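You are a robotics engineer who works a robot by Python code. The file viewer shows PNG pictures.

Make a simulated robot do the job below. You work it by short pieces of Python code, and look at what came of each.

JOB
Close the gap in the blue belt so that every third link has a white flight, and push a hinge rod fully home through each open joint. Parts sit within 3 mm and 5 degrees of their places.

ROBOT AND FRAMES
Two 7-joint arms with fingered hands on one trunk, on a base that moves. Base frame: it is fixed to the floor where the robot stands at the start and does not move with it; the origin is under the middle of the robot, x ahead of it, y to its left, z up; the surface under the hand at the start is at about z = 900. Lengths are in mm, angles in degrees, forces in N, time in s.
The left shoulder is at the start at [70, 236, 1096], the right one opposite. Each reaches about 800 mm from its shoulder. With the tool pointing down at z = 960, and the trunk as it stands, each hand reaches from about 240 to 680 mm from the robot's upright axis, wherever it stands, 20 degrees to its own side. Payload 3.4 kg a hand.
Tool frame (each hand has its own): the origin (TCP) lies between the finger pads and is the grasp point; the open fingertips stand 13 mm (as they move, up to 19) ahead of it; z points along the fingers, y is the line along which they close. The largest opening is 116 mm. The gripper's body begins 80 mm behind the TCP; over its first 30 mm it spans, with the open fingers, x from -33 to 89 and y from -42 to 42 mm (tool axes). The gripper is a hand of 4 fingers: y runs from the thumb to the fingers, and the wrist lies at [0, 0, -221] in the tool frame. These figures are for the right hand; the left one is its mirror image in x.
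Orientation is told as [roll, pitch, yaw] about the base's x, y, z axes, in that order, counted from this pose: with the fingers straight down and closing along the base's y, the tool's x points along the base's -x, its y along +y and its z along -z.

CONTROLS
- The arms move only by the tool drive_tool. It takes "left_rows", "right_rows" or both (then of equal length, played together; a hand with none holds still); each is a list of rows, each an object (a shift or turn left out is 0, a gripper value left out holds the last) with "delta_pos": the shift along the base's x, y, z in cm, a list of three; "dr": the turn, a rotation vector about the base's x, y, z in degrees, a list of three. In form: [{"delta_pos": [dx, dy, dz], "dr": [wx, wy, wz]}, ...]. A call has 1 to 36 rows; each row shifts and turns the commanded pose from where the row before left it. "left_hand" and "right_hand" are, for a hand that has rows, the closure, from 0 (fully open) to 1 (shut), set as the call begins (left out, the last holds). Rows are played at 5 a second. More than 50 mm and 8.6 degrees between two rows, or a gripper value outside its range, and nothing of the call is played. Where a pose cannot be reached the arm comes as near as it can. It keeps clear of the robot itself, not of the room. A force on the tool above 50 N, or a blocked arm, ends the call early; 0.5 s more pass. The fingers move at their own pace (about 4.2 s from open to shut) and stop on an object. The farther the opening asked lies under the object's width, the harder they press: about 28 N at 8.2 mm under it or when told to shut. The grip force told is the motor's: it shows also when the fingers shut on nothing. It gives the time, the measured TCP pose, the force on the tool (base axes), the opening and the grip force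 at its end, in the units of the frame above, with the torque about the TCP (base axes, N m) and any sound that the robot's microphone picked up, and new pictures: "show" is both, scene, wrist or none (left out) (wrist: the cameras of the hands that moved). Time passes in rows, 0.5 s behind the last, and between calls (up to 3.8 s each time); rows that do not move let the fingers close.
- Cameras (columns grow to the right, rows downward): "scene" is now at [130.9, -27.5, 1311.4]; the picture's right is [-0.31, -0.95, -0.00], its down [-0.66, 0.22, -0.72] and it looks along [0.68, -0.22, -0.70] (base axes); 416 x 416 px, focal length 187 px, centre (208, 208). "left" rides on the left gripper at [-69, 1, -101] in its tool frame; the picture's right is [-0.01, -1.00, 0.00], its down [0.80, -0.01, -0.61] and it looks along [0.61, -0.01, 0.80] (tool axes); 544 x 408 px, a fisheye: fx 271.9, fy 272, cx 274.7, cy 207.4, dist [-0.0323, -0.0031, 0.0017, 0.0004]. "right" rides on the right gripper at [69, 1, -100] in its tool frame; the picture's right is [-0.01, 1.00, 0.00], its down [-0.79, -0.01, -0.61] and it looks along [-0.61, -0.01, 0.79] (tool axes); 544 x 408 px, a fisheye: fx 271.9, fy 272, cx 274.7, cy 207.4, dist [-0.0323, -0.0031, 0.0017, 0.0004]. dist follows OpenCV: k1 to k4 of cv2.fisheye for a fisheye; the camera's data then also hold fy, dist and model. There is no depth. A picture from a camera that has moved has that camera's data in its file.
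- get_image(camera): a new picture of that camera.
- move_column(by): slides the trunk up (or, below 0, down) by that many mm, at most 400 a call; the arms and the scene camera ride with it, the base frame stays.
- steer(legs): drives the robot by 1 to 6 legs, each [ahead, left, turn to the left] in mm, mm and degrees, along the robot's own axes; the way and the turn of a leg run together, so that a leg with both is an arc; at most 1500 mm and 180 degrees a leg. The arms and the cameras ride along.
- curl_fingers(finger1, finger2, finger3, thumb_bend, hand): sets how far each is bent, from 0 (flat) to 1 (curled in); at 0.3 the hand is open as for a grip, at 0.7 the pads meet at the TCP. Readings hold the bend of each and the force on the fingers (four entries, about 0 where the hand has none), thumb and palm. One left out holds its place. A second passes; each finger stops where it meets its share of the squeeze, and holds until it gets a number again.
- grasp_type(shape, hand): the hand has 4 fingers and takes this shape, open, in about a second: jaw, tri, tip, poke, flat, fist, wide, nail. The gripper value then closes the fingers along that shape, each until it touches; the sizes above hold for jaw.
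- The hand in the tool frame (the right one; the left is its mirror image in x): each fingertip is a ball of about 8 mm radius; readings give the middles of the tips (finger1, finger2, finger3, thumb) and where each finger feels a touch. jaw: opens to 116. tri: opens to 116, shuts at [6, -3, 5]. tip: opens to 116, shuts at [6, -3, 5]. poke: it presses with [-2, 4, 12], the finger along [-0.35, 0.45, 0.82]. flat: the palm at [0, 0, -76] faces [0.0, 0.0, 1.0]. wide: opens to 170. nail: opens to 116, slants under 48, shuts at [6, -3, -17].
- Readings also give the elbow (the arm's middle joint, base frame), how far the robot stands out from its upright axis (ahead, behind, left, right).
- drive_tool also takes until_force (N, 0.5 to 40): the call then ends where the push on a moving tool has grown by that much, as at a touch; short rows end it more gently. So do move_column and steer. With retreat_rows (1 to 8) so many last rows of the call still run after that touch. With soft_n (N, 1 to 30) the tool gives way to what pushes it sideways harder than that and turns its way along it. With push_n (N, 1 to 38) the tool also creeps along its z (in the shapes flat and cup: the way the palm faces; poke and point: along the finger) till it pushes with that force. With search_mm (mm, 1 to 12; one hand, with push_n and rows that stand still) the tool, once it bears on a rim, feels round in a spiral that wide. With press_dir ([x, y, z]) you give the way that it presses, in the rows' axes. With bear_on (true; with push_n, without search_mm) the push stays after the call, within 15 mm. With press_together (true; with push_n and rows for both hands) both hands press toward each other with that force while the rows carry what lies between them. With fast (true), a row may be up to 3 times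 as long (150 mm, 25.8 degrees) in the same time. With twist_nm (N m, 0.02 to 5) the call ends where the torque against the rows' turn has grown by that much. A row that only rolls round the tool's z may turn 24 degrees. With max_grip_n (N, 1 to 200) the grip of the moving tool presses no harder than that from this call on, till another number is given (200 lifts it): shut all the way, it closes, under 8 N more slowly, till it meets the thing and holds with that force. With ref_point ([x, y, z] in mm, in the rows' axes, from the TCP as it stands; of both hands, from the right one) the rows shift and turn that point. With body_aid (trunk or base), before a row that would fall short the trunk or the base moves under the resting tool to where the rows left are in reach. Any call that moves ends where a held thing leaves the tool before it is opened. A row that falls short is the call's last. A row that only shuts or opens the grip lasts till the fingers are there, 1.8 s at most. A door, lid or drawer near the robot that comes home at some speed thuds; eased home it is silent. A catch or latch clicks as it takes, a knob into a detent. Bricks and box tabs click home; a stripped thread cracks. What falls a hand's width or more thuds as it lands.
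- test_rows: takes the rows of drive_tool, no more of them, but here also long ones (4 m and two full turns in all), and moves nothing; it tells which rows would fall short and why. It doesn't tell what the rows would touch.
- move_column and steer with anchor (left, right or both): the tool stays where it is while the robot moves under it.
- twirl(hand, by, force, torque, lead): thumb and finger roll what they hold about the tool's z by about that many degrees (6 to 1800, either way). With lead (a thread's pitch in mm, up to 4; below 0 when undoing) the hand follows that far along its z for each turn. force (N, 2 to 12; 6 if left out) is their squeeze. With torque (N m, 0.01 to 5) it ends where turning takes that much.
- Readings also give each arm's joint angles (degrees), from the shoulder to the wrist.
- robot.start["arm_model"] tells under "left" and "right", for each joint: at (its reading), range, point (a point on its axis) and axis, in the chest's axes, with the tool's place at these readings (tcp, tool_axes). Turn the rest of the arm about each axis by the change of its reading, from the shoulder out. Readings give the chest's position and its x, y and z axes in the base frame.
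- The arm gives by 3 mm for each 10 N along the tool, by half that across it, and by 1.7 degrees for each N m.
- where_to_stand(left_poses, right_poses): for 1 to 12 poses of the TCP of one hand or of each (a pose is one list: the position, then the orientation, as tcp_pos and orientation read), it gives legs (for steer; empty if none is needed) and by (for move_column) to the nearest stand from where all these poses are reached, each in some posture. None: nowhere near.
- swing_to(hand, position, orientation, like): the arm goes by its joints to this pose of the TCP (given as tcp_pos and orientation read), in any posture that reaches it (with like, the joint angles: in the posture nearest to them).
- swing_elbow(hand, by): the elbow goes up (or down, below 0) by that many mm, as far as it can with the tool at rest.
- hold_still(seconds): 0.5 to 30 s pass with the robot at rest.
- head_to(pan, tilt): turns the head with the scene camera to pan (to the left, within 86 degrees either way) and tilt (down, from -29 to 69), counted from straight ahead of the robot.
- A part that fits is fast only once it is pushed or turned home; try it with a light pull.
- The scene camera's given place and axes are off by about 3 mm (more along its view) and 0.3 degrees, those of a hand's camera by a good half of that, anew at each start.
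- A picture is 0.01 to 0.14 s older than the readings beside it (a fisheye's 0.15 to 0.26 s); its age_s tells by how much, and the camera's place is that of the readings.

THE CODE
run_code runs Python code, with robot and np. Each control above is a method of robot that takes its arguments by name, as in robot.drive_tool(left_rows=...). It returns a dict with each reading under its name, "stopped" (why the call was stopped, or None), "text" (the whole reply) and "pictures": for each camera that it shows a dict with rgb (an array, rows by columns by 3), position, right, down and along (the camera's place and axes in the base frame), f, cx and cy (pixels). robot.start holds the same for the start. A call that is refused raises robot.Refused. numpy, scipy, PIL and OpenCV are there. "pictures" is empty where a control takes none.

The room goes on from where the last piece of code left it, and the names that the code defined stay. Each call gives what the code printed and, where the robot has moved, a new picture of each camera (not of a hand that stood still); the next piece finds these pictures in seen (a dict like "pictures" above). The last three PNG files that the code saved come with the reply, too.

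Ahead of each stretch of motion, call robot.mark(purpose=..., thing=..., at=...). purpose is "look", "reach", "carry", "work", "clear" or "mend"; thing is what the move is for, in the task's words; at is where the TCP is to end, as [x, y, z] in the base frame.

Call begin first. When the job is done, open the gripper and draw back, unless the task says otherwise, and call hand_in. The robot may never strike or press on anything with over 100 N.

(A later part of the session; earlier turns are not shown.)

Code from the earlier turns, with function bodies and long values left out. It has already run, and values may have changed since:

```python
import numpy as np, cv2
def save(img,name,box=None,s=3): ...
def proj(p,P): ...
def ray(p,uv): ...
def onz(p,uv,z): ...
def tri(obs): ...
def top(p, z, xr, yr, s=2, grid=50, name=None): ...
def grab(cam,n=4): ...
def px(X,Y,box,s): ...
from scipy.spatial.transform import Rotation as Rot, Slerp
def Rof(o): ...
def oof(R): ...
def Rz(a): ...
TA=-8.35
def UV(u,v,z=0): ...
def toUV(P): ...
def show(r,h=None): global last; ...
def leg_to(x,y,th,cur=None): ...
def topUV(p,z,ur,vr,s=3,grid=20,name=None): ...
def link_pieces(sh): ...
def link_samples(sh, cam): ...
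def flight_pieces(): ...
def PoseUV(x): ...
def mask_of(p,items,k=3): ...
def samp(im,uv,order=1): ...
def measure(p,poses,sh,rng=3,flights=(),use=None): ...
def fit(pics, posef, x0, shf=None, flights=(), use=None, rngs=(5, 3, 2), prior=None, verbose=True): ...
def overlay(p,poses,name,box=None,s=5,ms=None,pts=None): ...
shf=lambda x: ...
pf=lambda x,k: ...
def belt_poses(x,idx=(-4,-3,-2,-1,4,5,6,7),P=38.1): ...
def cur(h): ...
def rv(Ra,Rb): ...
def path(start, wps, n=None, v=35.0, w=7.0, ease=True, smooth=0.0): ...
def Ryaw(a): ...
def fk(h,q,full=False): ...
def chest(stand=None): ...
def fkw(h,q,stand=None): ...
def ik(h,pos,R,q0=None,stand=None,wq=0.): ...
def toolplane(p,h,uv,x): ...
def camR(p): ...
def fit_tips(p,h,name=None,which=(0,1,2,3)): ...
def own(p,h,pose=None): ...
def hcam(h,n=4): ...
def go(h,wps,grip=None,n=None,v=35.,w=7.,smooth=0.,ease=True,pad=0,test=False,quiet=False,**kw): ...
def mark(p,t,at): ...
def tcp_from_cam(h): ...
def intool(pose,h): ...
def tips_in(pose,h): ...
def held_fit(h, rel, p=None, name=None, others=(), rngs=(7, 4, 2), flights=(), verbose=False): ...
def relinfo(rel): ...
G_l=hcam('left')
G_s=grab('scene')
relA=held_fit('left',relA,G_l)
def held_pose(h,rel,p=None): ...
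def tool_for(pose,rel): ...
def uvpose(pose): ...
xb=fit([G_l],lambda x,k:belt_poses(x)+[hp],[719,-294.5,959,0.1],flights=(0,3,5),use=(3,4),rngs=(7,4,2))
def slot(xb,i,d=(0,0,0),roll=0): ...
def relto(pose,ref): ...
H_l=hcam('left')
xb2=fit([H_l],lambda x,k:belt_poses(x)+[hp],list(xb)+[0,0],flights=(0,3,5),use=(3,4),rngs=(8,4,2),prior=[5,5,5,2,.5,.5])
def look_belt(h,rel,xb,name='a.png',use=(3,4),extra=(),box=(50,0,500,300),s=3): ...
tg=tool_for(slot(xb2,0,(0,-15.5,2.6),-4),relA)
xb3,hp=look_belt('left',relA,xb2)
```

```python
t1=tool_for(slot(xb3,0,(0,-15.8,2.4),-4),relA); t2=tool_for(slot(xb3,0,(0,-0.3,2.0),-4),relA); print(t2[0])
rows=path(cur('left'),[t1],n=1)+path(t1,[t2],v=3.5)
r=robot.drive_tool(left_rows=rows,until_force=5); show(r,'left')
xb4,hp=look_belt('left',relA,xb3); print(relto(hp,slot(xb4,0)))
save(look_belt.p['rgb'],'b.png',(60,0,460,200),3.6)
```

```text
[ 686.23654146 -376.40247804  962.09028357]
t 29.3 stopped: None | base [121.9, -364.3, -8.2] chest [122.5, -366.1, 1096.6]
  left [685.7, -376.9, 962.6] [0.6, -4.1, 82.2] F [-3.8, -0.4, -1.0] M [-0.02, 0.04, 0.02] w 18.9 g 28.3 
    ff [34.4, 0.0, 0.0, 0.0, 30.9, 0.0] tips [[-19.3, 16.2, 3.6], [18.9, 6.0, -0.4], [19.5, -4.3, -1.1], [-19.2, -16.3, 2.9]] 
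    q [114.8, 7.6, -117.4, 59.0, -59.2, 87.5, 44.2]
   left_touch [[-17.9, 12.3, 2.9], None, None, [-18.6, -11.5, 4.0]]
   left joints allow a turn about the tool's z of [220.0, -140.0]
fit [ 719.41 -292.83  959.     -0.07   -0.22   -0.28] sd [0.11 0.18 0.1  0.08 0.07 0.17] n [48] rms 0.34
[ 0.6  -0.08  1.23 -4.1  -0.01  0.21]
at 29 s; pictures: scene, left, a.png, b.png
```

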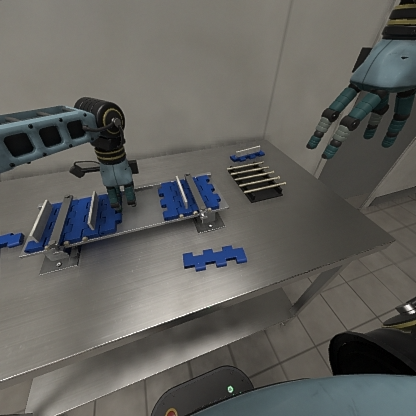

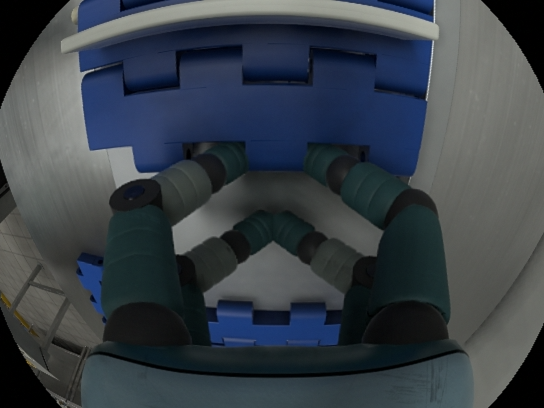

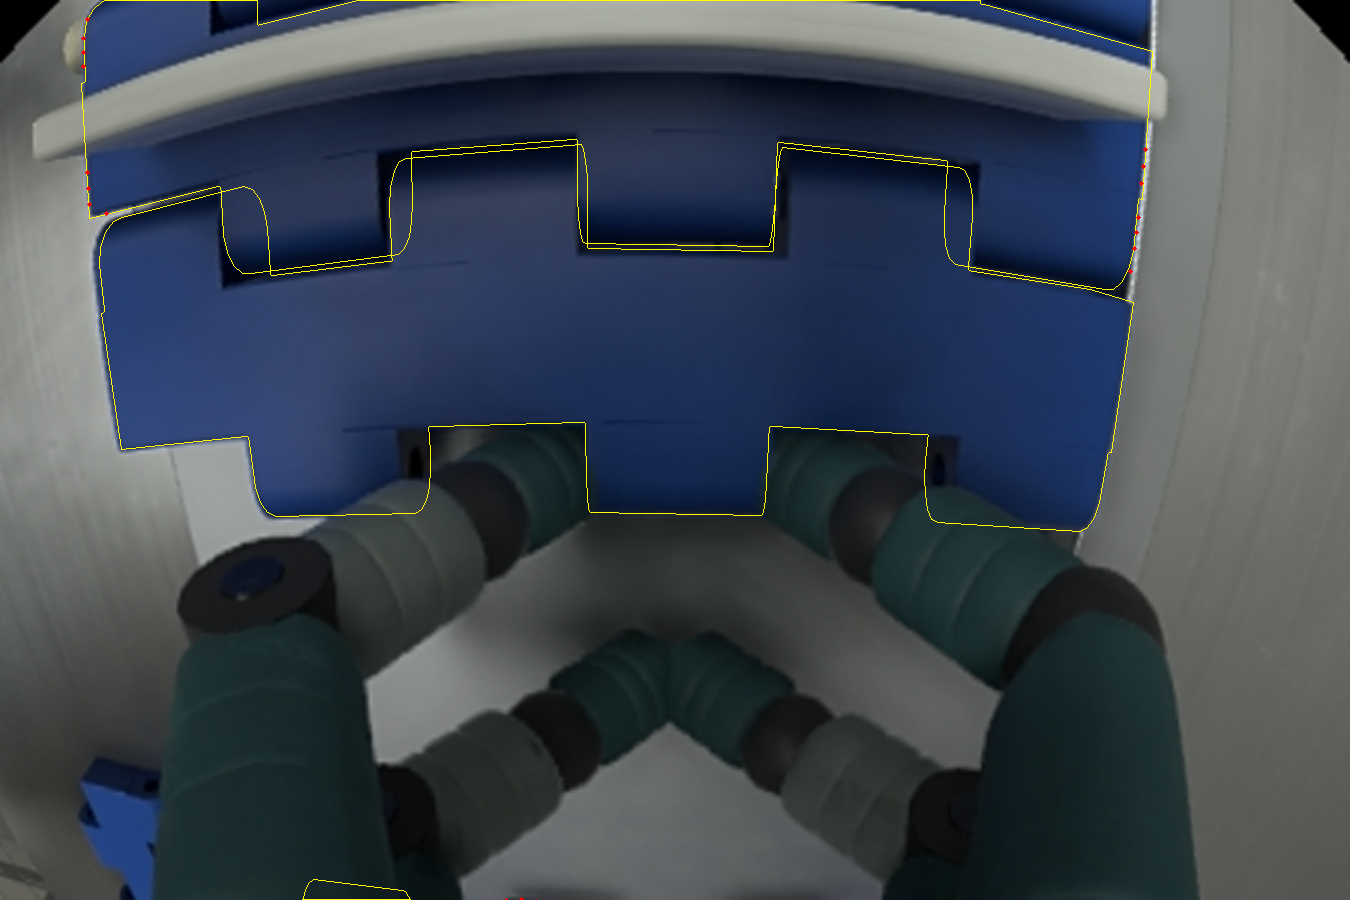

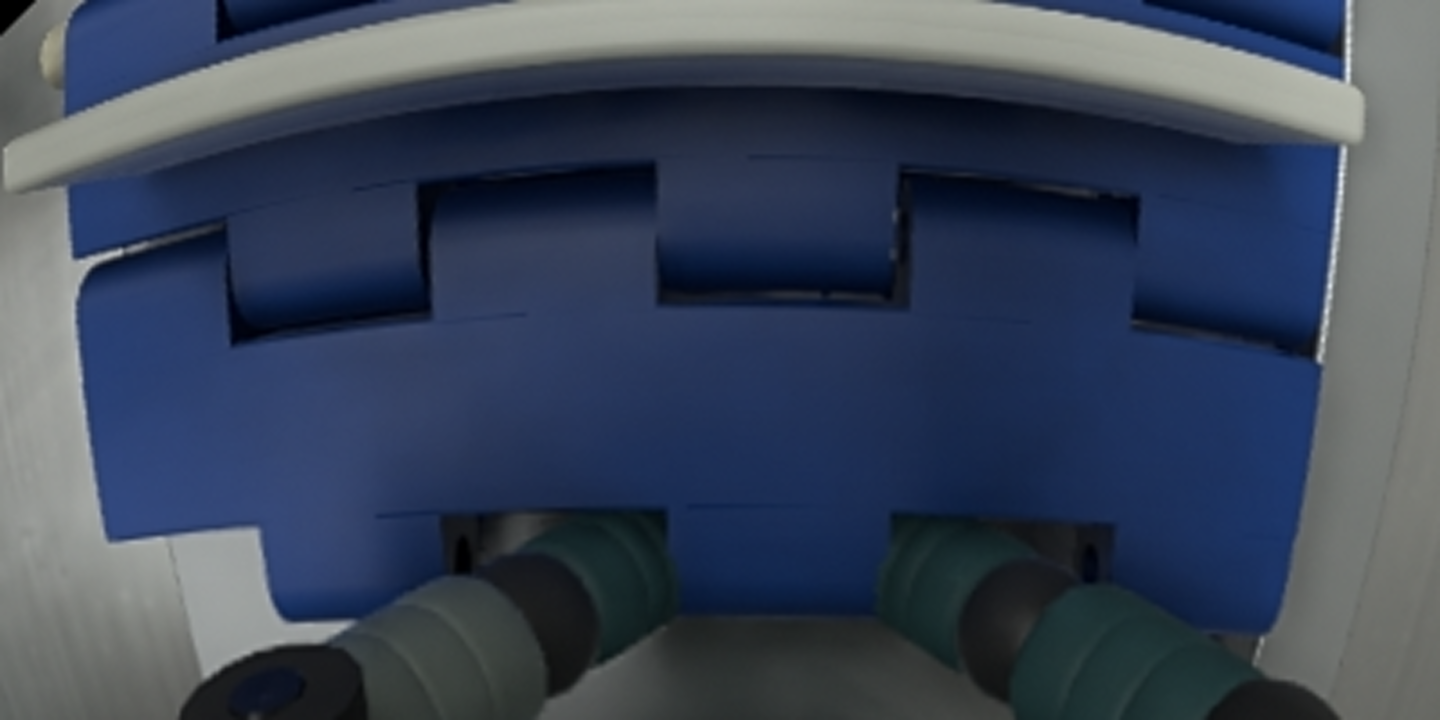

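```python
c,R=cur('left'); mark('clear','plain blue link',c+UV(0,-10,60))
r=robot.drive_tool(left_rows=[{}]*4,left_hand=0.762); show(r,'left')
p=hcam('left'); save(p['rgb'],'b.png',(60,0,460,200),3.6)
x=fit([p],lambda x,k:[PoseUV(x)]+belt_poses(xb4),uvpose(slot(xb4,0)),use=(0,),flights=(1,4,6),prior=[5,5,5,2,.5,.5]); print(relto(PoseUV(x),slot(xb4,0))); print(tips_in(PoseUV(x),'left'))
```

```text
t 30.9 stopped: None | base [121.9, -364.3, -8.2] chest [123.1, -365.5, 1095.8]
  left [686.3, -376.5, 963.4] [0.6, -4.1, 82.1] F [-1.3, 0.2, -0.8] M [0.01, -0.02, -0.02] w 26.3 g 0.1 
    ff [0.5, 0.1, 0.1, 0.0, 0.2, 0.0] tips [[-19.0, 20.0, 2.6], [19.2, 8.6, 0.0], [19.2, -8.7, 0.2], [-18.0, -20.6, 4.6]] 
    q [114.9, 7.6, -117.4, 59.0, -59.2, 87.5, 44.1]
   left_mean force [-0.87, -0.18, -0.46]
   left_touch [[-20.2, 14.4, 2.1], None, None, None]
   right_mean force [0.09, -0.03, -0.11]
   left joints allow a turn about the tool's z of [220.0, -140.0]
fit [ 719.52 -235.09  959.02    0.19   -0.13   -0.71] sd [0.16 0.08 0.06 0.11 0.23 0.22] n [39] rms 0.23
[ 0.05  0.59  0.24  0.09 -0.44  0.25]
[[ -6.  -18.8   3.4]
 [  5.6 -57.    2.9]
 [ 22.9 -56.9   2.3]
 [ 34.5 -19.4   0.4]]
at 31 s; pictures: scene, left, b.png
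```

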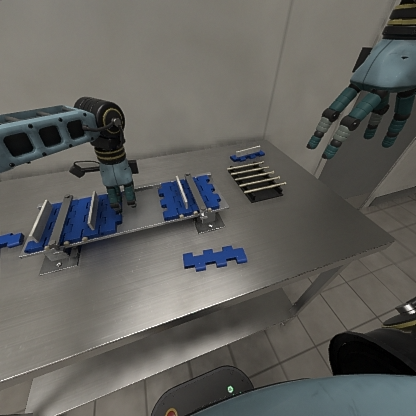

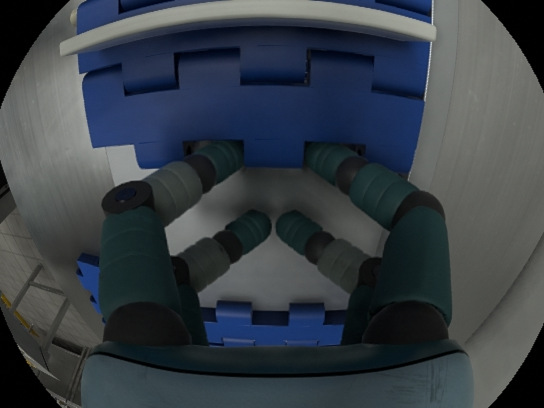

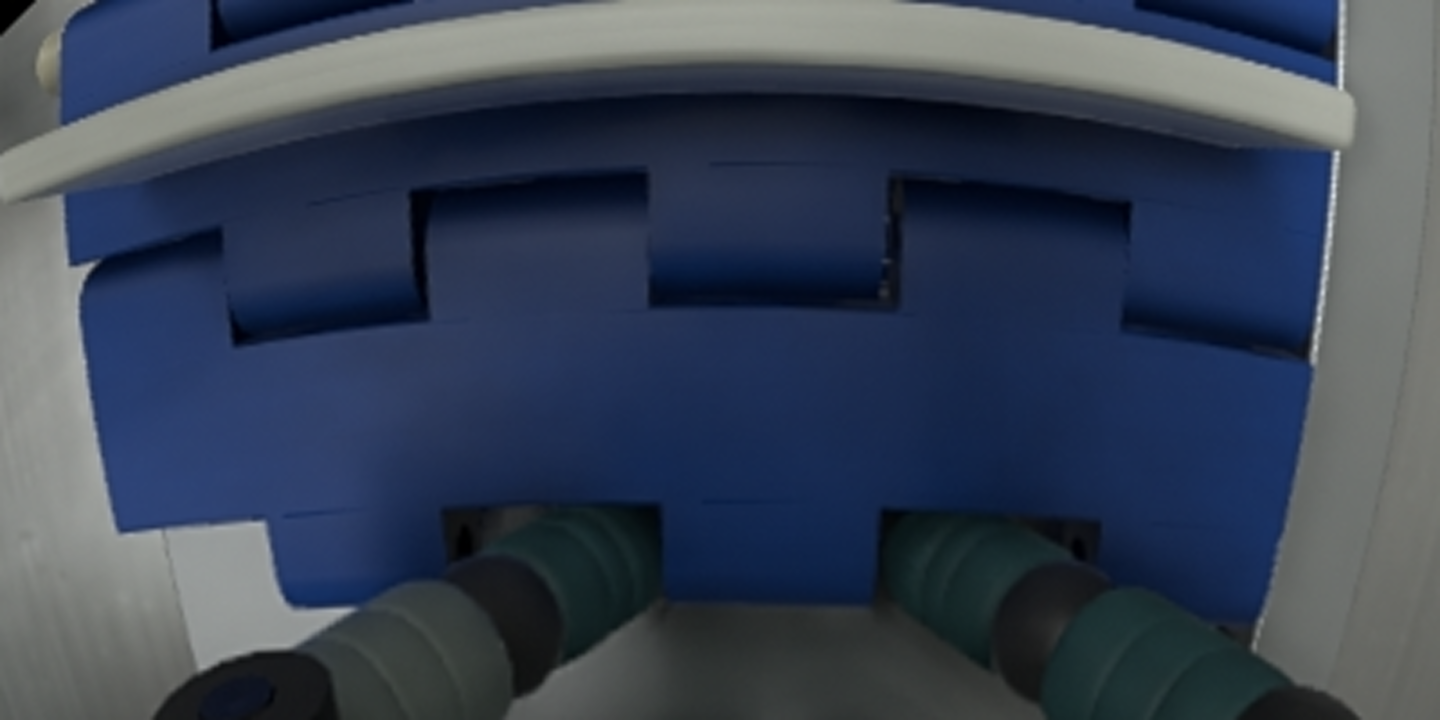

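```python
c,R=cur('left')
r=robot.drive_tool(left_rows=path((c,R),[(c+UV(-1.5,-0.5,0.5),R)],n=1)+[{}]*2,left_hand=0.733); show(r,'left')
tp=np.array(r['left_fingertips'])
if max(r['left_finger forces'])<0.3 and tp[0,1]-tp[3,1]>42.5:
    c,R=cur('left')
    go('left',[(c+UV(0,-6,16),R),(c+UV(0,-6,65),Ryaw(TA+90))],v=18,smooth=5)
p=hcam('left'); save(p['rgb'],'b.png',(60,0,460,300),3.6)
```

```text
t 31.9 stopped: None | base [121.9, -364.3, -8.2] chest [124.2, -366.0, 1095.9]
  left [684.1, -377.0, 966.1] [0.5, -3.9, 82.0] F [0.0, 0.4, 4.9] M [-0.12, -0.05, -0.06] w 30.8 g 0.0 
    ff [0.1, 0.6, 4.6, 0.0, 0.0, 0.0] tips [[-18.4, 24.1, 3.5], [18.9, 24.6, 4.4], [18.4, -23.0, 3.8], [-17.7, -22.3, 5.3]] 
    q [115.3, 8.0, -117.2, 59.7, -59.1, 87.4, 44.4]
   left_mean force [-0.98, -0.1, 3.63]
   left_touch [None, [22.8, 28.6, 13.7], [23.0, -24.7, 13.3], None]
   right_mean force [0.39, -0.08, -0.06]
   left joints allow a turn about the tool's z of [220.0, -140.0]
at 32 s; pictures: scene, left, b.png
```

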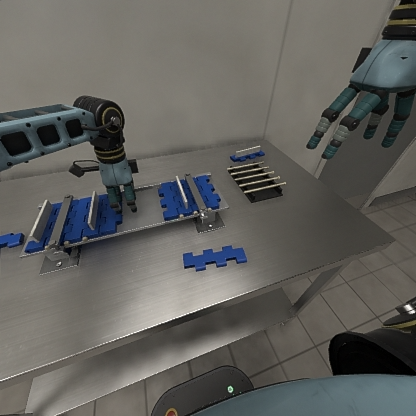

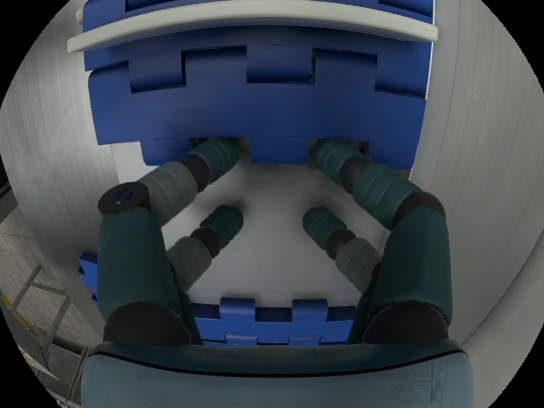

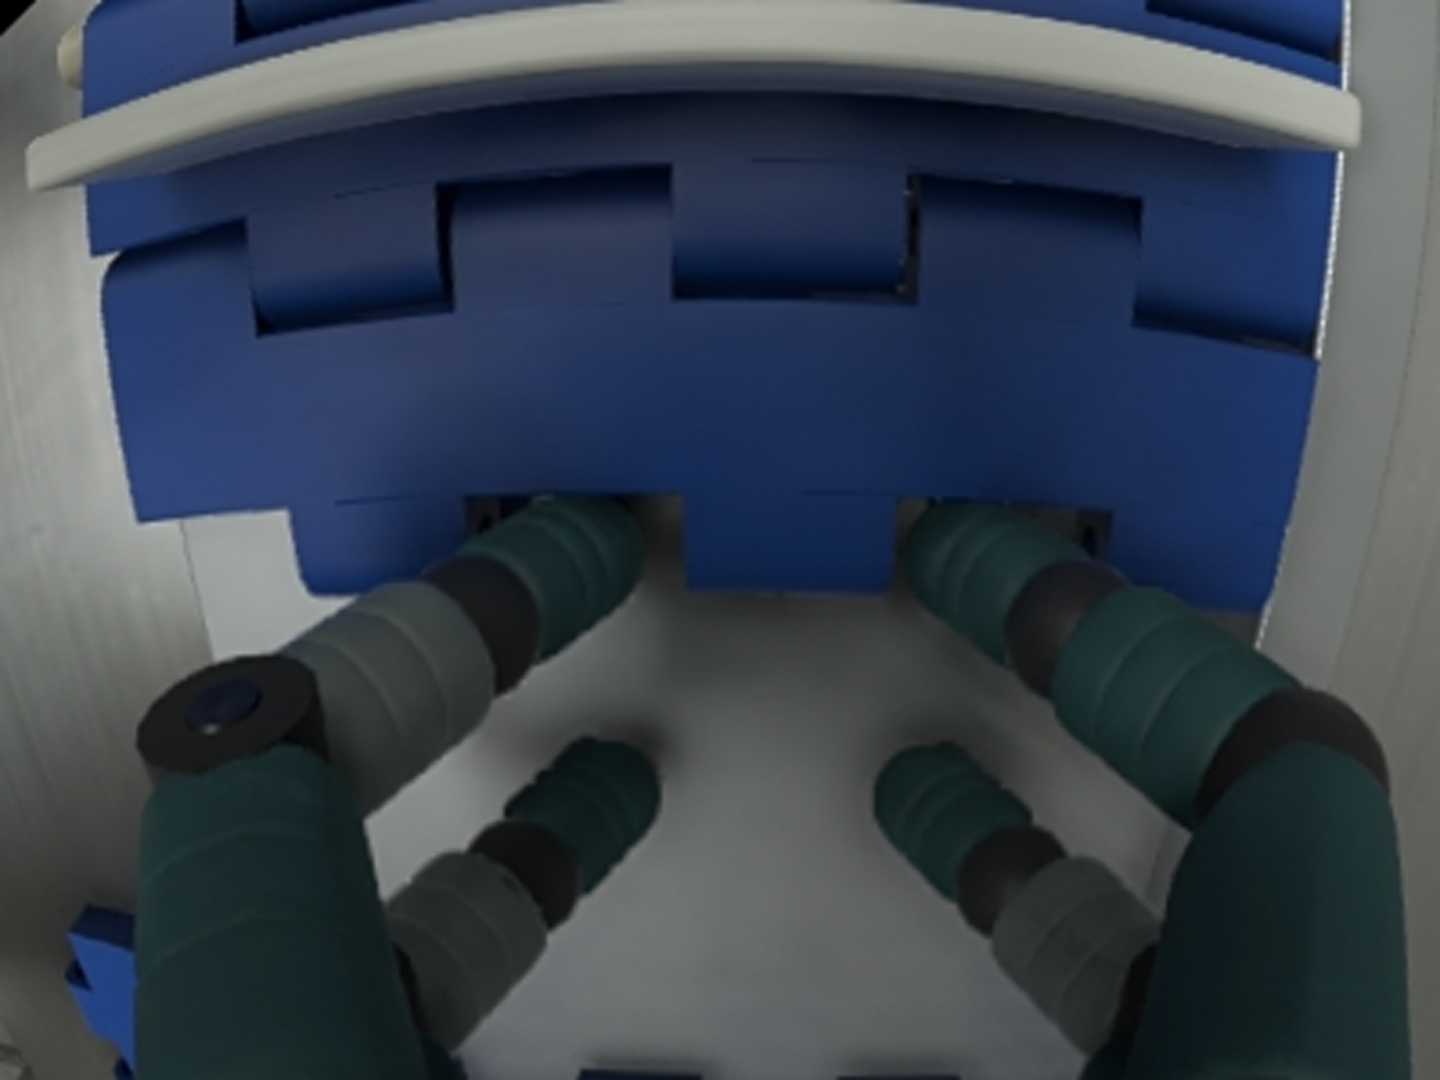

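```python
xB=np.array([741.5,83.3,907,-82.2])
x=fit([grab('scene',3)],lambda x,k:[PoseUV([x[0],x[1],907,-82.2])],xB[:2])
RB,tB=PoseUV(xB); g=tB+RB@np.array([12.5,-39,0]); g[2]=932; Rg=Ryaw(TA+xB[3]+90)
c,R=cur('left')
rows=path((c,R),[(c+UV(0.5,-5,16),R)],n=3,ease=False)
s1=(c+UV(0.5,-5,16),R)
rows+=path(s1,[(c+UV(0,-5,72),Ryaw(TA+82)),(UV(705,30,1030),Ryaw(TA+18)),(g+[0,0,35],Rg),(g,Rg)],v=36,smooth=18)
print(len(rows),robot.test_rows(left_rows=rows)['text'])
pp=c+np.cumsum([np.array(a['delta_pos'])*10 for a in rows],0); print(toUV(pp).round())
```

```text
fit [740.24  84.07] sd [0.19 0.18] n [27] rms 0.16
19 every row is in reach
left fingertips at the last pose, as now bent (base frame): [[727.0, -12.0, 925.0], [689.0, -11.0, 924.0], [688.0, -59.0, 924.0], [725.0, -59.0, 924.0]]
[[ 732. -275.  971.]
 [ 732. -277.  977.]
 [ 732. -279.  982.]
 [ 732. -279.  994.]
 [ 732. -278. 1016.]
 [ 730. -263. 1036.]
 [ 728. -232. 1037.]
 [ 725. -199. 1036.]
 [ 722. -166. 1035.]
 [ 719. -133. 1034.]
 [ 716. -100. 1033.]
 [ 713.  -67. 1033.]
 [ 711.  -34. 1032.]
 [ 708.   -1. 1031.]
 [ 705.   28. 1023.]
 [ 705.   48.  998.]
 [ 705.   62.  966.]
 [ 705.   65.  944.]
 [ 705.   66.  932.]]
at 32 s; pictures: scene
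```

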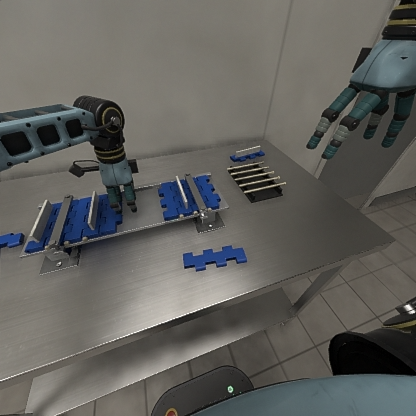

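```python
mark('reach','plain blue link',[g[0],g[1],914])
r=robot.drive_tool(left_rows=rows); show(r,'left'); print(g)
I_s=grab('scene'); save(I_s['rgb'],'b.png',(0,140,240,290),6)
p=hcam('left')
try:
    xB2=fit([p],lambda x,k:[PoseUV(x)],xB,rngs=(12,7,4,2)); overlay(p,[PoseUV(xB2)],'a.png',(70,20,470,260),3,ms=fit.ms[0]); print(tips_in(PoseUV(xB2),'left'))
except Exception as e: print(e)
```

```text
t 36.4 stopped: None | base [121.9, -364.3, -8.2] chest [123.7, -364.5, 1096.0]
  left [709.5, -37.0, 927.5] [0.5, -0.2, -0.8] F [0.8, 0.3, -0.2] M [0.0, 0.01, -0.01] w 31.1 g 0.0 
    ff [0.0, 0.0, 0.0, 0.1, 0.0, 0.1] tips [[-18.4, 24.1, 3.5], [20.0, 24.5, 4.9], [19.2, -23.7, 4.6], [-17.8, -23.7, 4.9]] 
    q [114.3, 57.5, -116.4, 74.5, -76.8, 88.0, -68.7]
   left joints allow a turn about the tool's z of [100.0, -240.0]
[706.61828891 -37.38846891 932.        ]
fit [742.43  82.66 907.5  -82.45] sd [0.02 0.03 0.05 0.03] n [106] rms 0.26
[[-12.6 -18.5  16.8]
 [-13.1 -56.9  15.2]
 [ 35.1 -56.1  15.1]
 [ 35.1 -19.1  15. ]]
at 36 s; pictures: scene, left, b.png, a.png
```

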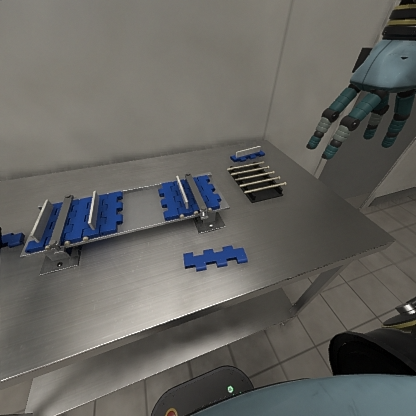

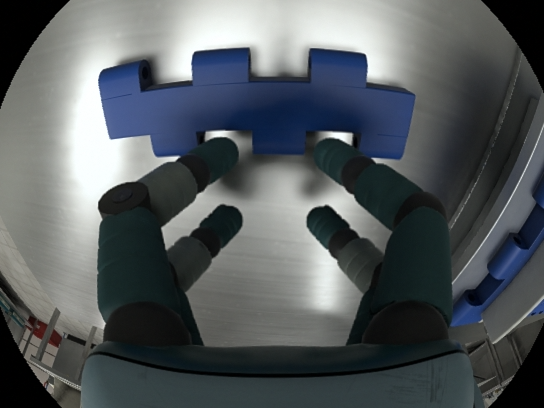

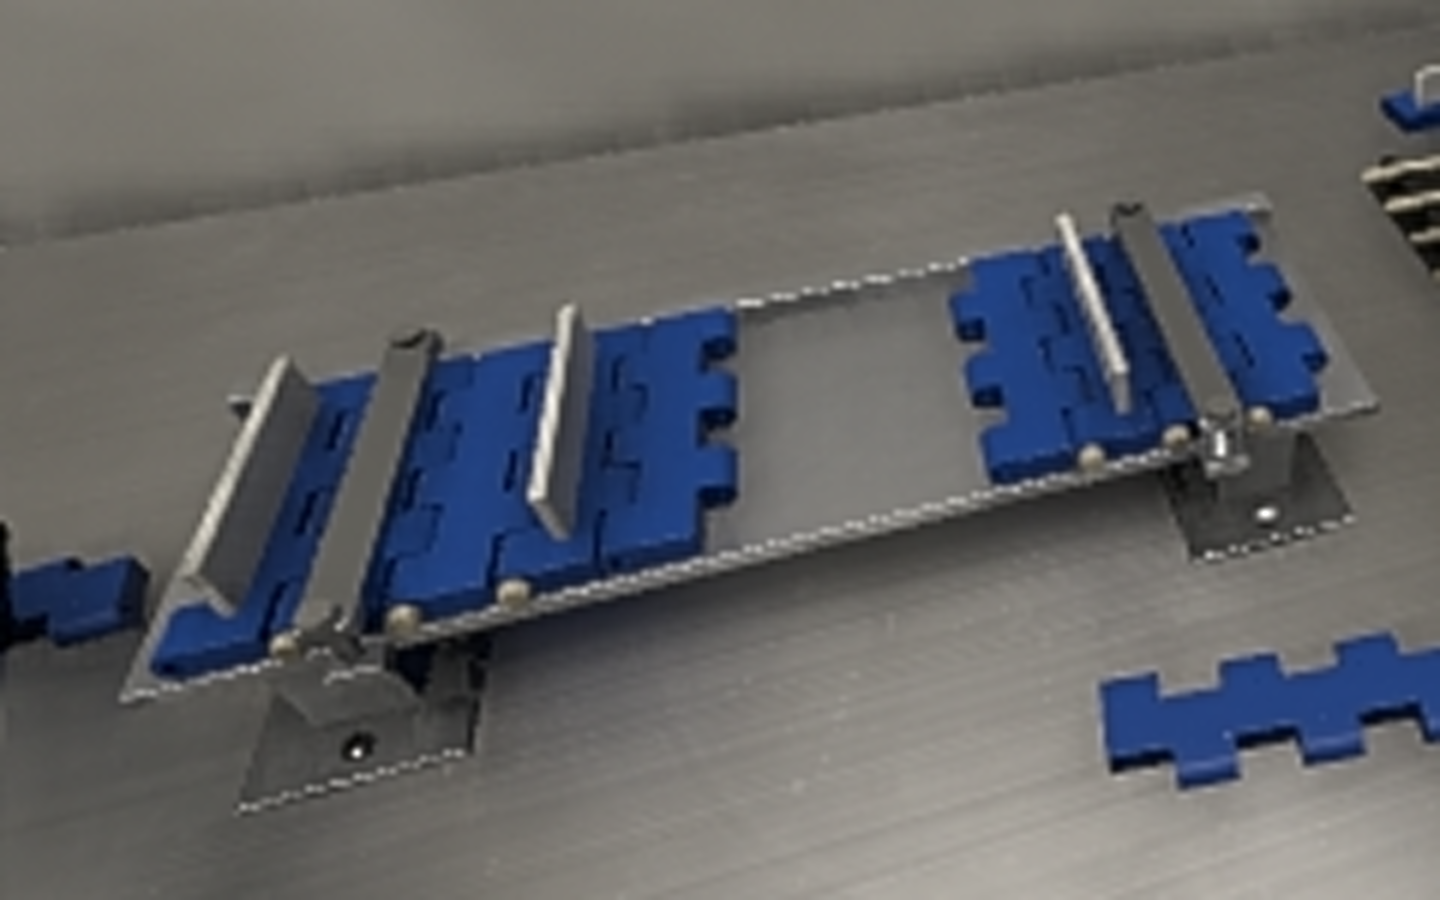

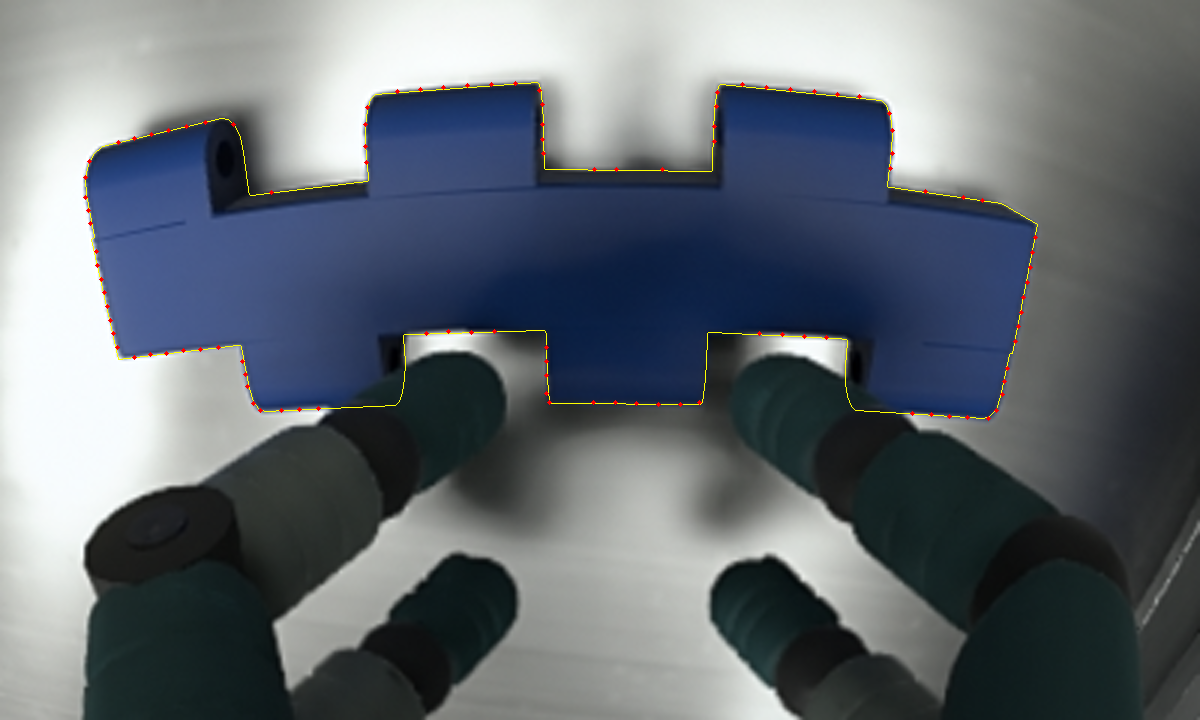

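```python
RB,tB=PoseUV(xB2); g=tB+RB@np.array([12.5,-38.3,0]); R=Ryaw(TA+xB2[3]+90)
go('left',[([g[0],g[1],925],R),([g[0],g[1],914.0],R)],v=5,until_force=3,smooth=1.5,grip=0.757)
p=hcam('left'); xB3=fit([p],lambda x,k:[PoseUV(x)],xB2,rngs=(7,4,2)); tp=tips_in(PoseUV(xB3),'left'); print(tp); m=(tp[0]+tp[3])/2
if abs(m[0]-12.5)<2.5 and -21.5<m[1]<-17 and m[2]<3.2:
    r=robot.drive_tool(left_rows=[{}]*6,left_hand=1.0); show(r,'left')
    relB=held_fit('left',intool(PoseUV(xB3),'left'),name='a.png',rngs=(12,7,4,2)); print(relinfo(relB))
```

```text
t 37.8 stopped: None | base [121.9, -364.3, -8.2] chest [123.7, -364.4, 1096.0]
  left [706.1, -36.3, 915.0] [0.0, 0.2, -0.8] F [-0.5, 0.1, -0.5] M [-0.01, -0.04, 0.0] w 29.0 g 0.0 
    ff [0.0, 0.1, 0.0, 0.0, 0.0, 0.1] tips [[-18.4, 22.5, 4.1], [19.1, 22.1, 4.5], [18.8, -21.9, 3.9], [-18.0, -21.7, 4.4]] 
    q [112.8, 58.1, -116.5, 75.2, -76.8, 86.6, -68.6]
   left joints allow a turn about the tool's z of [100.0, -240.0]
fit [740.75  83.78 907.62 -82.52] sd [0.03 0.03 0.05 0.04] n [88] rms 0.30
[[-10.3 -20.4   3.2]
 [ -9.9 -57.9   2.9]
 [ 34.1 -57.6   3.5]
 [ 33.9 -20.8   2.9]]
t 41.0 stopped: None | base [121.9, -364.3, -8.2] chest [123.7, -364.4, 1096.0]
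  left [706.1, -36.3, 915.0] [0.1, 0.2, -0.8] F [0.3, 0.6, 0.3] M [0.03, 0.03, 0.0] w 14.3 g 27.9 
    ff [29.0, 0.0, 0.0, 0.0, 29.2, 0.0] tips [[-18.6, 16.9, 3.7], [19.6, 3.5, 4.5], [19.3, -5.9, 4.3], [-18.0, -14.6, 2.9]] 
    q [112.8, 58.1, -116.5, 75.2, -76.9, 86.6, -68.6]
   left_mean force [0.2, 0.08, 0.12]
   left_touch [[-18.1, 12.6, 3.0], None, None, [-18.6, -11.0, 2.0]]
   right_mean force [-0.04, -0.08, 0.09]
   left joints allow a turn about the tool's z of [100.0, -240.0]
fit [-0.93 -1.13  3.94 -2.47 -1.51 -0.42] sd [0.05 0.03 0.05 0.21 0.08 0.04] n [83] rms 0.29
(array([-37.7,  13.1,   3.3]), array([-2.3, -1.6, -0.5]))
at 41 s; pictures: scene, left, a.png
```

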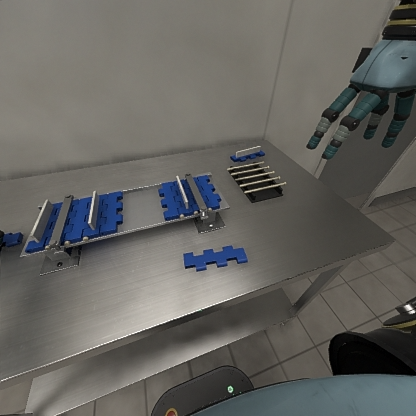

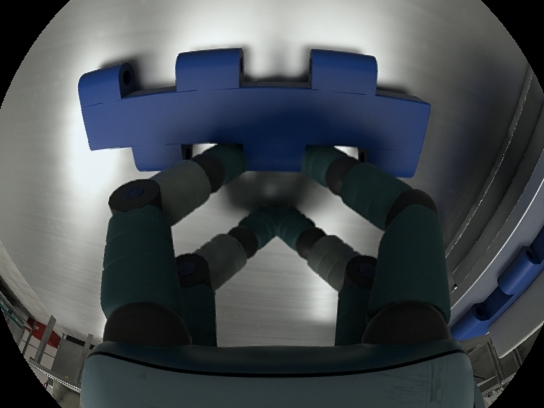

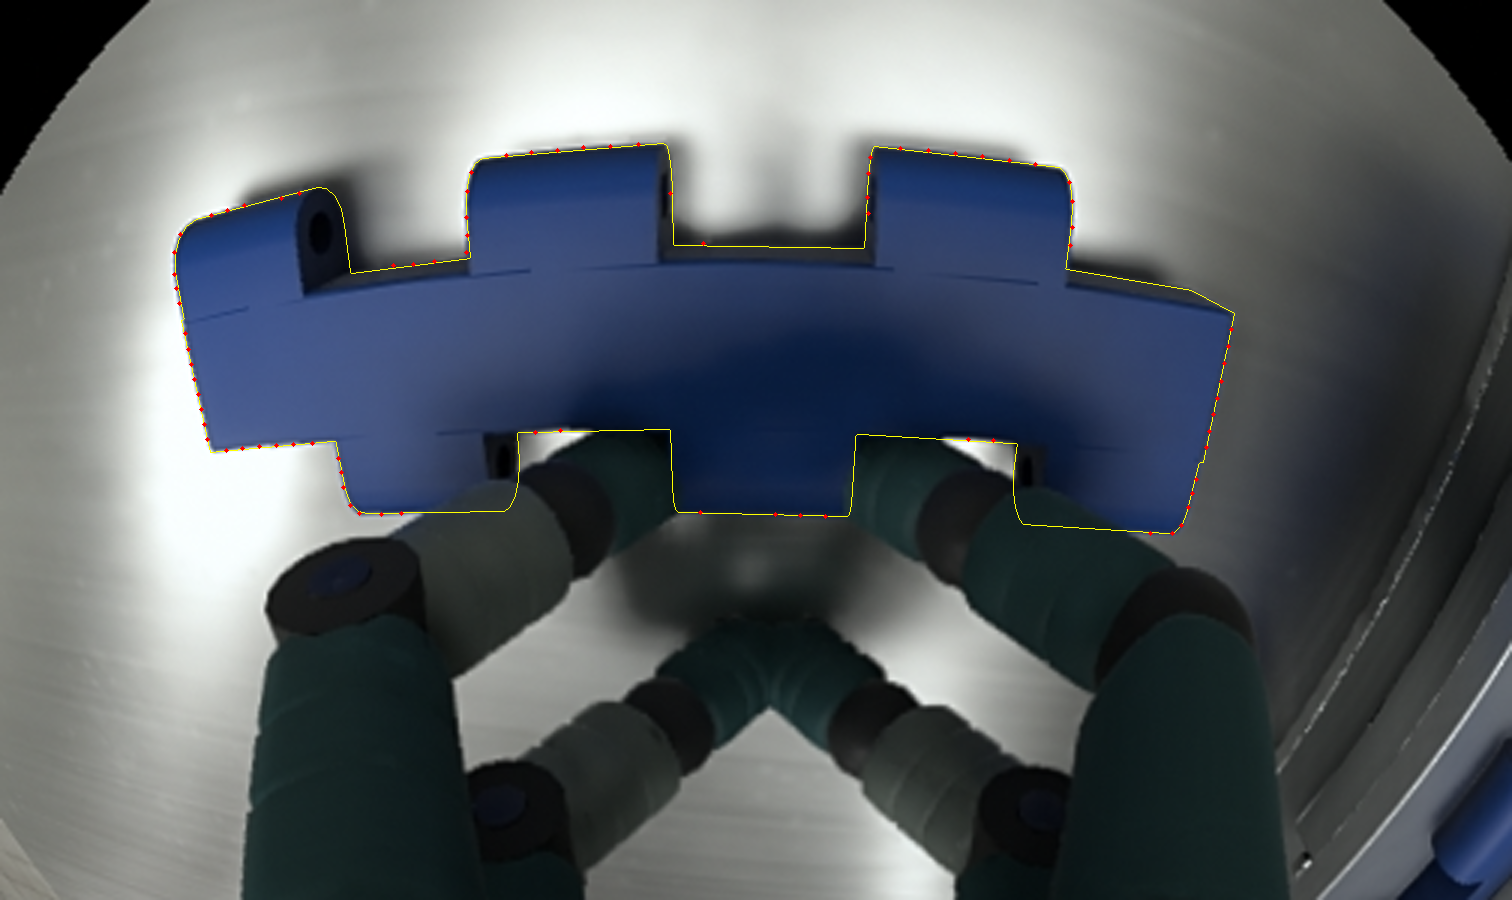

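```python
XB=np.array([719.3,-292.7,958.3,-0.1,-0.25,-0.2])
tg=tool_for(slot(XB,1,(-5,-19,22),-4.5),relB); print(tg[0],oof(tg[1]))
c,R=cur('left')
rows=path((c,R),[(c+[0,0,14],R)],n=2,ease=False)
rows+=path((c+[0,0,14],R),[(c+[0,0,75],R),(UV(705,45,1036),Ryaw(TA+16)),(UV(720,-290,1038),Ryaw(TA+88)),(tg[0]+[0,0,30],tg[1]),tg],v=32,w=6.5,smooth=16)
t=robot.test_rows(left_rows=rows)['text']; print(len(rows),t)
if 'every row' in t:
    mark('carry','plain blue link',tool_for(slot(XB,1,(0,0,2),-4.5),relB)[0])
    r=robot.drive_tool(left_rows=rows); show(r,'left')
    relB=held_fit('left',relB,others=belt_poses(XB,(-1,0,4))); print(relinfo(relB))
```

```text
[ 671.99315891 -432.14272351  984.9016925 ] [ 1.43655273  2.47412141 82.00385209]
21 every row is in reach
left fingertips at the last pose, as now bent (base frame): [[658.0, -412.0, 981.0], [666.0, -452.0, 982.0], [676.0, -453.0, 982.0], [690.0, -418.0, 981.0]]
t 46.3 stopped: None | base [121.9, -364.3, -8.2] chest [124.1, -366.2, 1095.6]
  left [673.0, -434.9, 985.1] [1.3, 2.0, 81.8] F [0.2, -0.5, -1.1] M [-0.04, -0.01, -0.04] w 14.2 g 27.8 
    ff [30.4, 0.1, 0.0, 0.1, 30.5, 0.0] tips [[-18.9, 16.6, 4.0], [19.6, 3.5, 4.5], [19.3, -5.9, 4.3], [-18.4, -15.5, 2.5]] 
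    q [113.9, 1.2, -112.7, 51.0, -55.6, 88.6, 44.8]
   left_touch [[-17.6, 12.1, 3.2], None, None, [-18.2, -11.9, 2.9]]
   left joints allow a turn about the tool's z of [220.0, -140.0]
fit [ 0.33 -0.26 -1.94 -5.92  0.29 -0.16] sd [0.06 0.04 0.07 0.28 0.11 0.05] n [103] rms 0.38
(array([-37.3,  12.7,   5.2]), array([-8.2, -1.3, -0.7]))
at 46 s; pictures: scene, left
```

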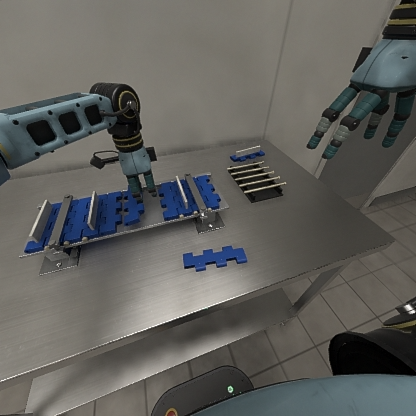

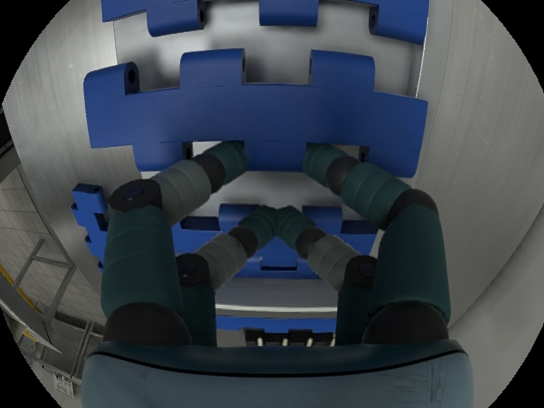

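```python
def look_link(h,rel,ref,others=(),name='a.png',box=(50,0,500,300),s=3,rngs=(10,5,2),fl=(),p=None):
    # refit one lying link (ref pose) as seen by the hand camera
    p=hcam(h) if p is None else p; hp=[held_pose(h,rel)] if rel is not None else []
    x=fit([p],lambda x,k:[PoseUV(x)]+hp+list(others),uvpose(ref),use=(0,),flights=fl,rngs=rngs,prior=[5,5,3,2,.2,.4])
    overlay(p,[PoseUV(x)]+hp,name,box,s,ms=fit.ms[0]); look_link.p=p
    return PoseUV(x),(hp[0] if hp else None)
def nextto(ref,side,d=(0,0,0),roll=0):
    R,t=ref; return R@Rot.from_euler('x',roll,degrees=True).as_matrix(),t+R@(np.array(d,float)+[0,side*38.1,0])
P1,hp=look_link('left',relB,slot(XB,0)); print(relto(hp,nextto(P1,-1)))
tg=tool_for(nextto(P1,-1,(-1.0,-16,3.6),-7.5),relB); t0=tool_for(nextto(P1,-1,(-3.5,-17,9),-7.5),relB); print(tg[0],oof(tg[1]))
go('left',[t0,tg],v=5,until_force=5,smooth=2)
P1,hp=look_link('left',relB,P1); print(relto(hp,nextto(P1,-1)))
```

```text
fit [ 720.56 -234.56  957.9    -0.13   -0.31   -0.1 ] sd [0.06 0.05 0.13 0.06 0.27 0.14] n [48] rms 0.39
[ -4.29 -22.91  20.63  -9.89   0.04  -0.37]
[ 677.50549151 -428.82027142  966.50401895] [ 1.23967472 -0.3869732  82.17609376]
t 48.2 stopped: None | base [121.9, -364.3, -8.2] chest [124.1, -366.2, 1095.6]
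  left [676.4, -426.7, 966.6] [1.1, -0.4, 82.4] F [0.1, 0.2, -0.4] M [-0.01, -0.02, 0.02] w 14.2 g 27.9 
    ff [30.5, 0.1, 0.0, 0.0, 30.6, 0.0] tips [[-18.9, 16.6, 4.0], [19.6, 3.5, 4.5], [19.3, -5.9, 4.3], [-18.4, -15.5, 2.5]] 
    q [112.7, 1.1, -114.3, 51.8, -57.2, 87.8, 45.5]
   left_touch [[-17.7, 12.8, 2.5], None, None, [-17.8, -12.1, 3.2]]
   left joints allow a turn about the tool's z of [220.0, -130.0]
fit [ 720.74 -233.94  957.58   -0.05   -0.49   -0.08] sd [0.06 0.06 0.09 0.08 0.33 0.1 ] n [48] rms 0.40
[ -2.79 -14.74   3.84  -7.3   -0.16   0.14]
at 48 s; pictures: scene, left, a.png
```

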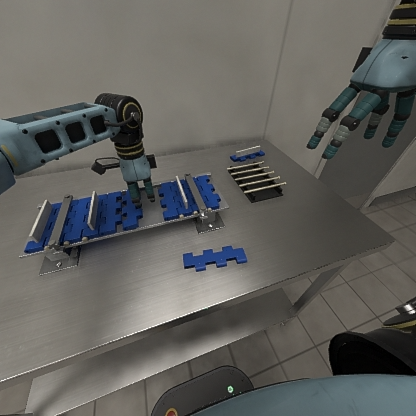

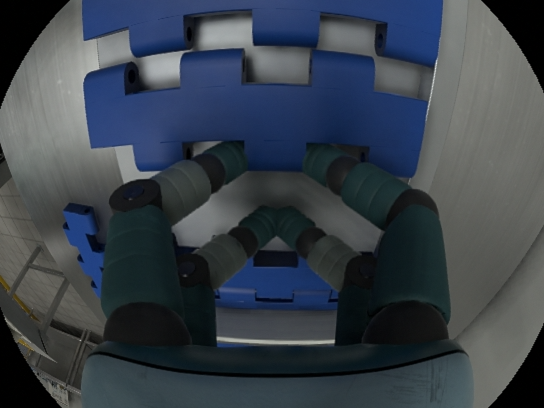

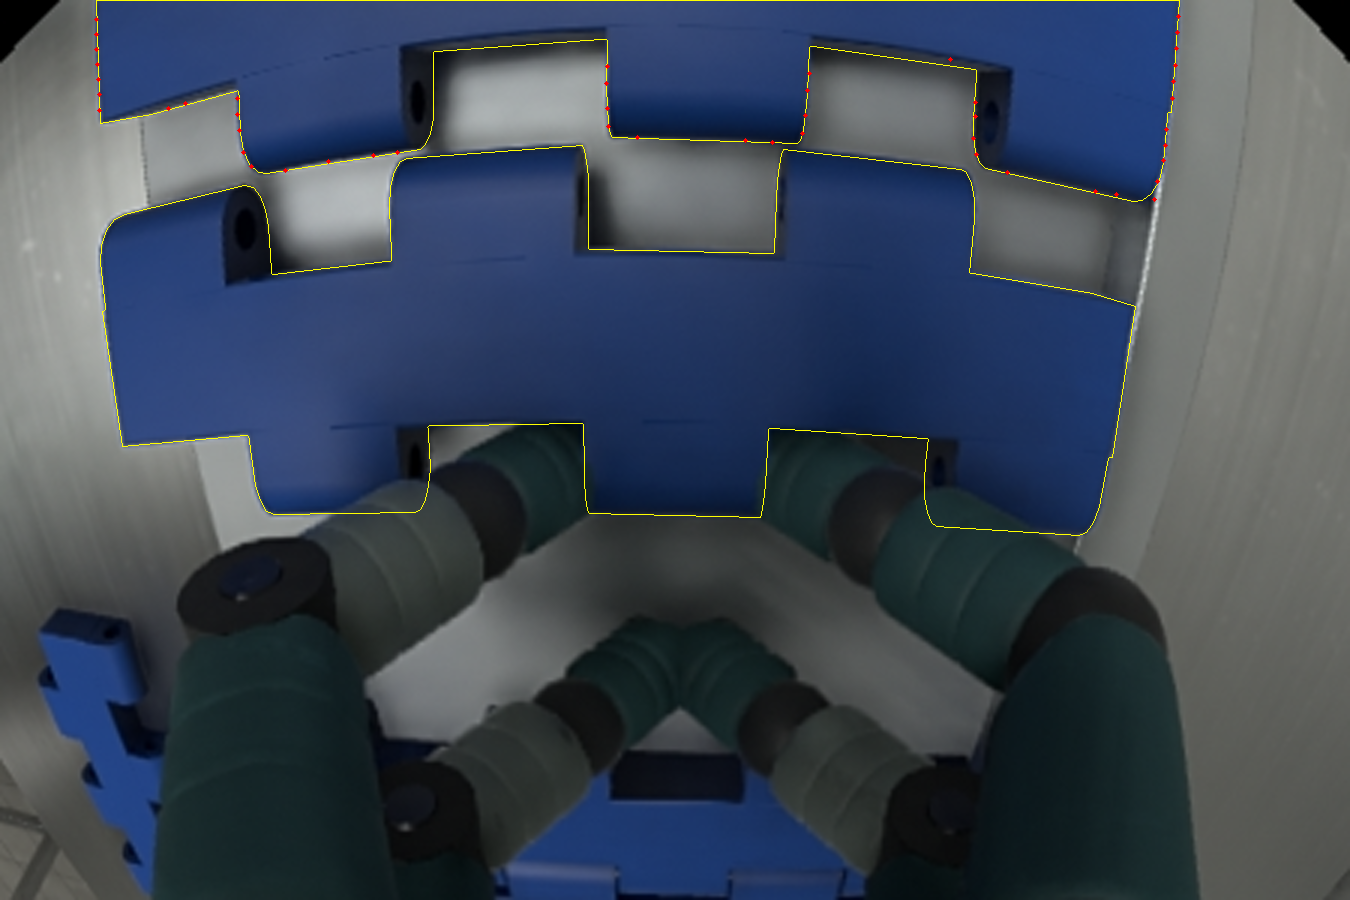

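```python
t1=tool_for(nextto(P1,-1,(-0.2,-14.8,3.2),-7.3),relB)
go('left',[t1],n=2,until_force=5)
P1,hp=look_link('left',relB,P1); e=relto(hp,nextto(P1,-1)); print(e)
if abs(e[0])<0.9:
    t2=tool_for(nextto(P1,-1,(-0.1,-0.3,2.7),-7.3),relB)
    go('left',[t2],v=3.5,until_force=6)
    P1,hp=look_link('left',relB,P1,others=[nextto(P1,1)],rngs=(4,2)); e=relto(hp,nextto(P1,-1)); print(e)
save(look_link.p['rgb'],'b.png',(60,0,460,200),3.6)
```

```text
t 49.1 stopped: None | base [121.9, -364.3, -8.2] chest [123.6, -367.2, 1096.1]
  left [679.1, -428.3, 967.5] [1.1, -0.5, 82.4] F [-1.5, 0.5, -0.3] M [-0.03, -0.04, 0.04] w 13.3 g 28.1 
    ff [31.4, 0.0, 0.1, 0.0, 28.9, 0.1] tips [[-18.6, 16.7, 2.7], [19.6, 3.5, 4.5], [19.3, -5.9, 4.3], [-18.4, -15.5, 2.5]] 
    q [112.4, 0.6, -114.3, 50.6, -57.2, 88.0, 45.0]
   left_touch [[-17.9, 12.0, 2.9], None, None, [-18.4, -11.8, 2.7]]
   left joints allow a turn about the tool's z of [220.0, -140.0]
fit [ 721.4  -235.17  959.5    -0.09   -0.65   -0.08] sd [0.07 0.06 0.1  0.07 0.34 0.12] n [52] rms 0.45
[ -0.51 -14.69   2.74  -7.05  -0.16   0.18]
t 50.8 stopped: None | base [121.9, -364.3, -8.2] chest [123.5, -367.2, 1096.1]
  left [680.7, -414.7, 965.8] [1.3, 0.0, 82.3] F [-2.7, 0.7, 0.2] M [0.02, -0.04, 0.03] w 13.0 g 28.6 
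    ff [32.9, 0.0, 0.0, 0.1, 29.0, 0.1] tips [[-18.6, 16.7, 2.7], [19.6, 3.5, 4.5], [19.3, -5.9, 4.3], [-18.4, -15.5, 4.1]] 
    q [112.7, 3.5, -114.4, 53.4, -57.4, 87.5, 44.6]
   left_touch [[-18.2, 12.2, 3.7], None, None, [-18.6, -12.5, 3.4]]
   left joints allow a turn about the tool's z of [220.0, -140.0]
fit [ 721.06 -234.78  957.91   -0.18   -0.37   -0.08] sd [0.29 0.06 0.1  0.08 0.26 0.35] n [32] rms 0.27
[-0.48 -1.4   2.68 -7.83  0.03  0.17]
at 51 s; pictures: scene, left, a.png, b.png
```

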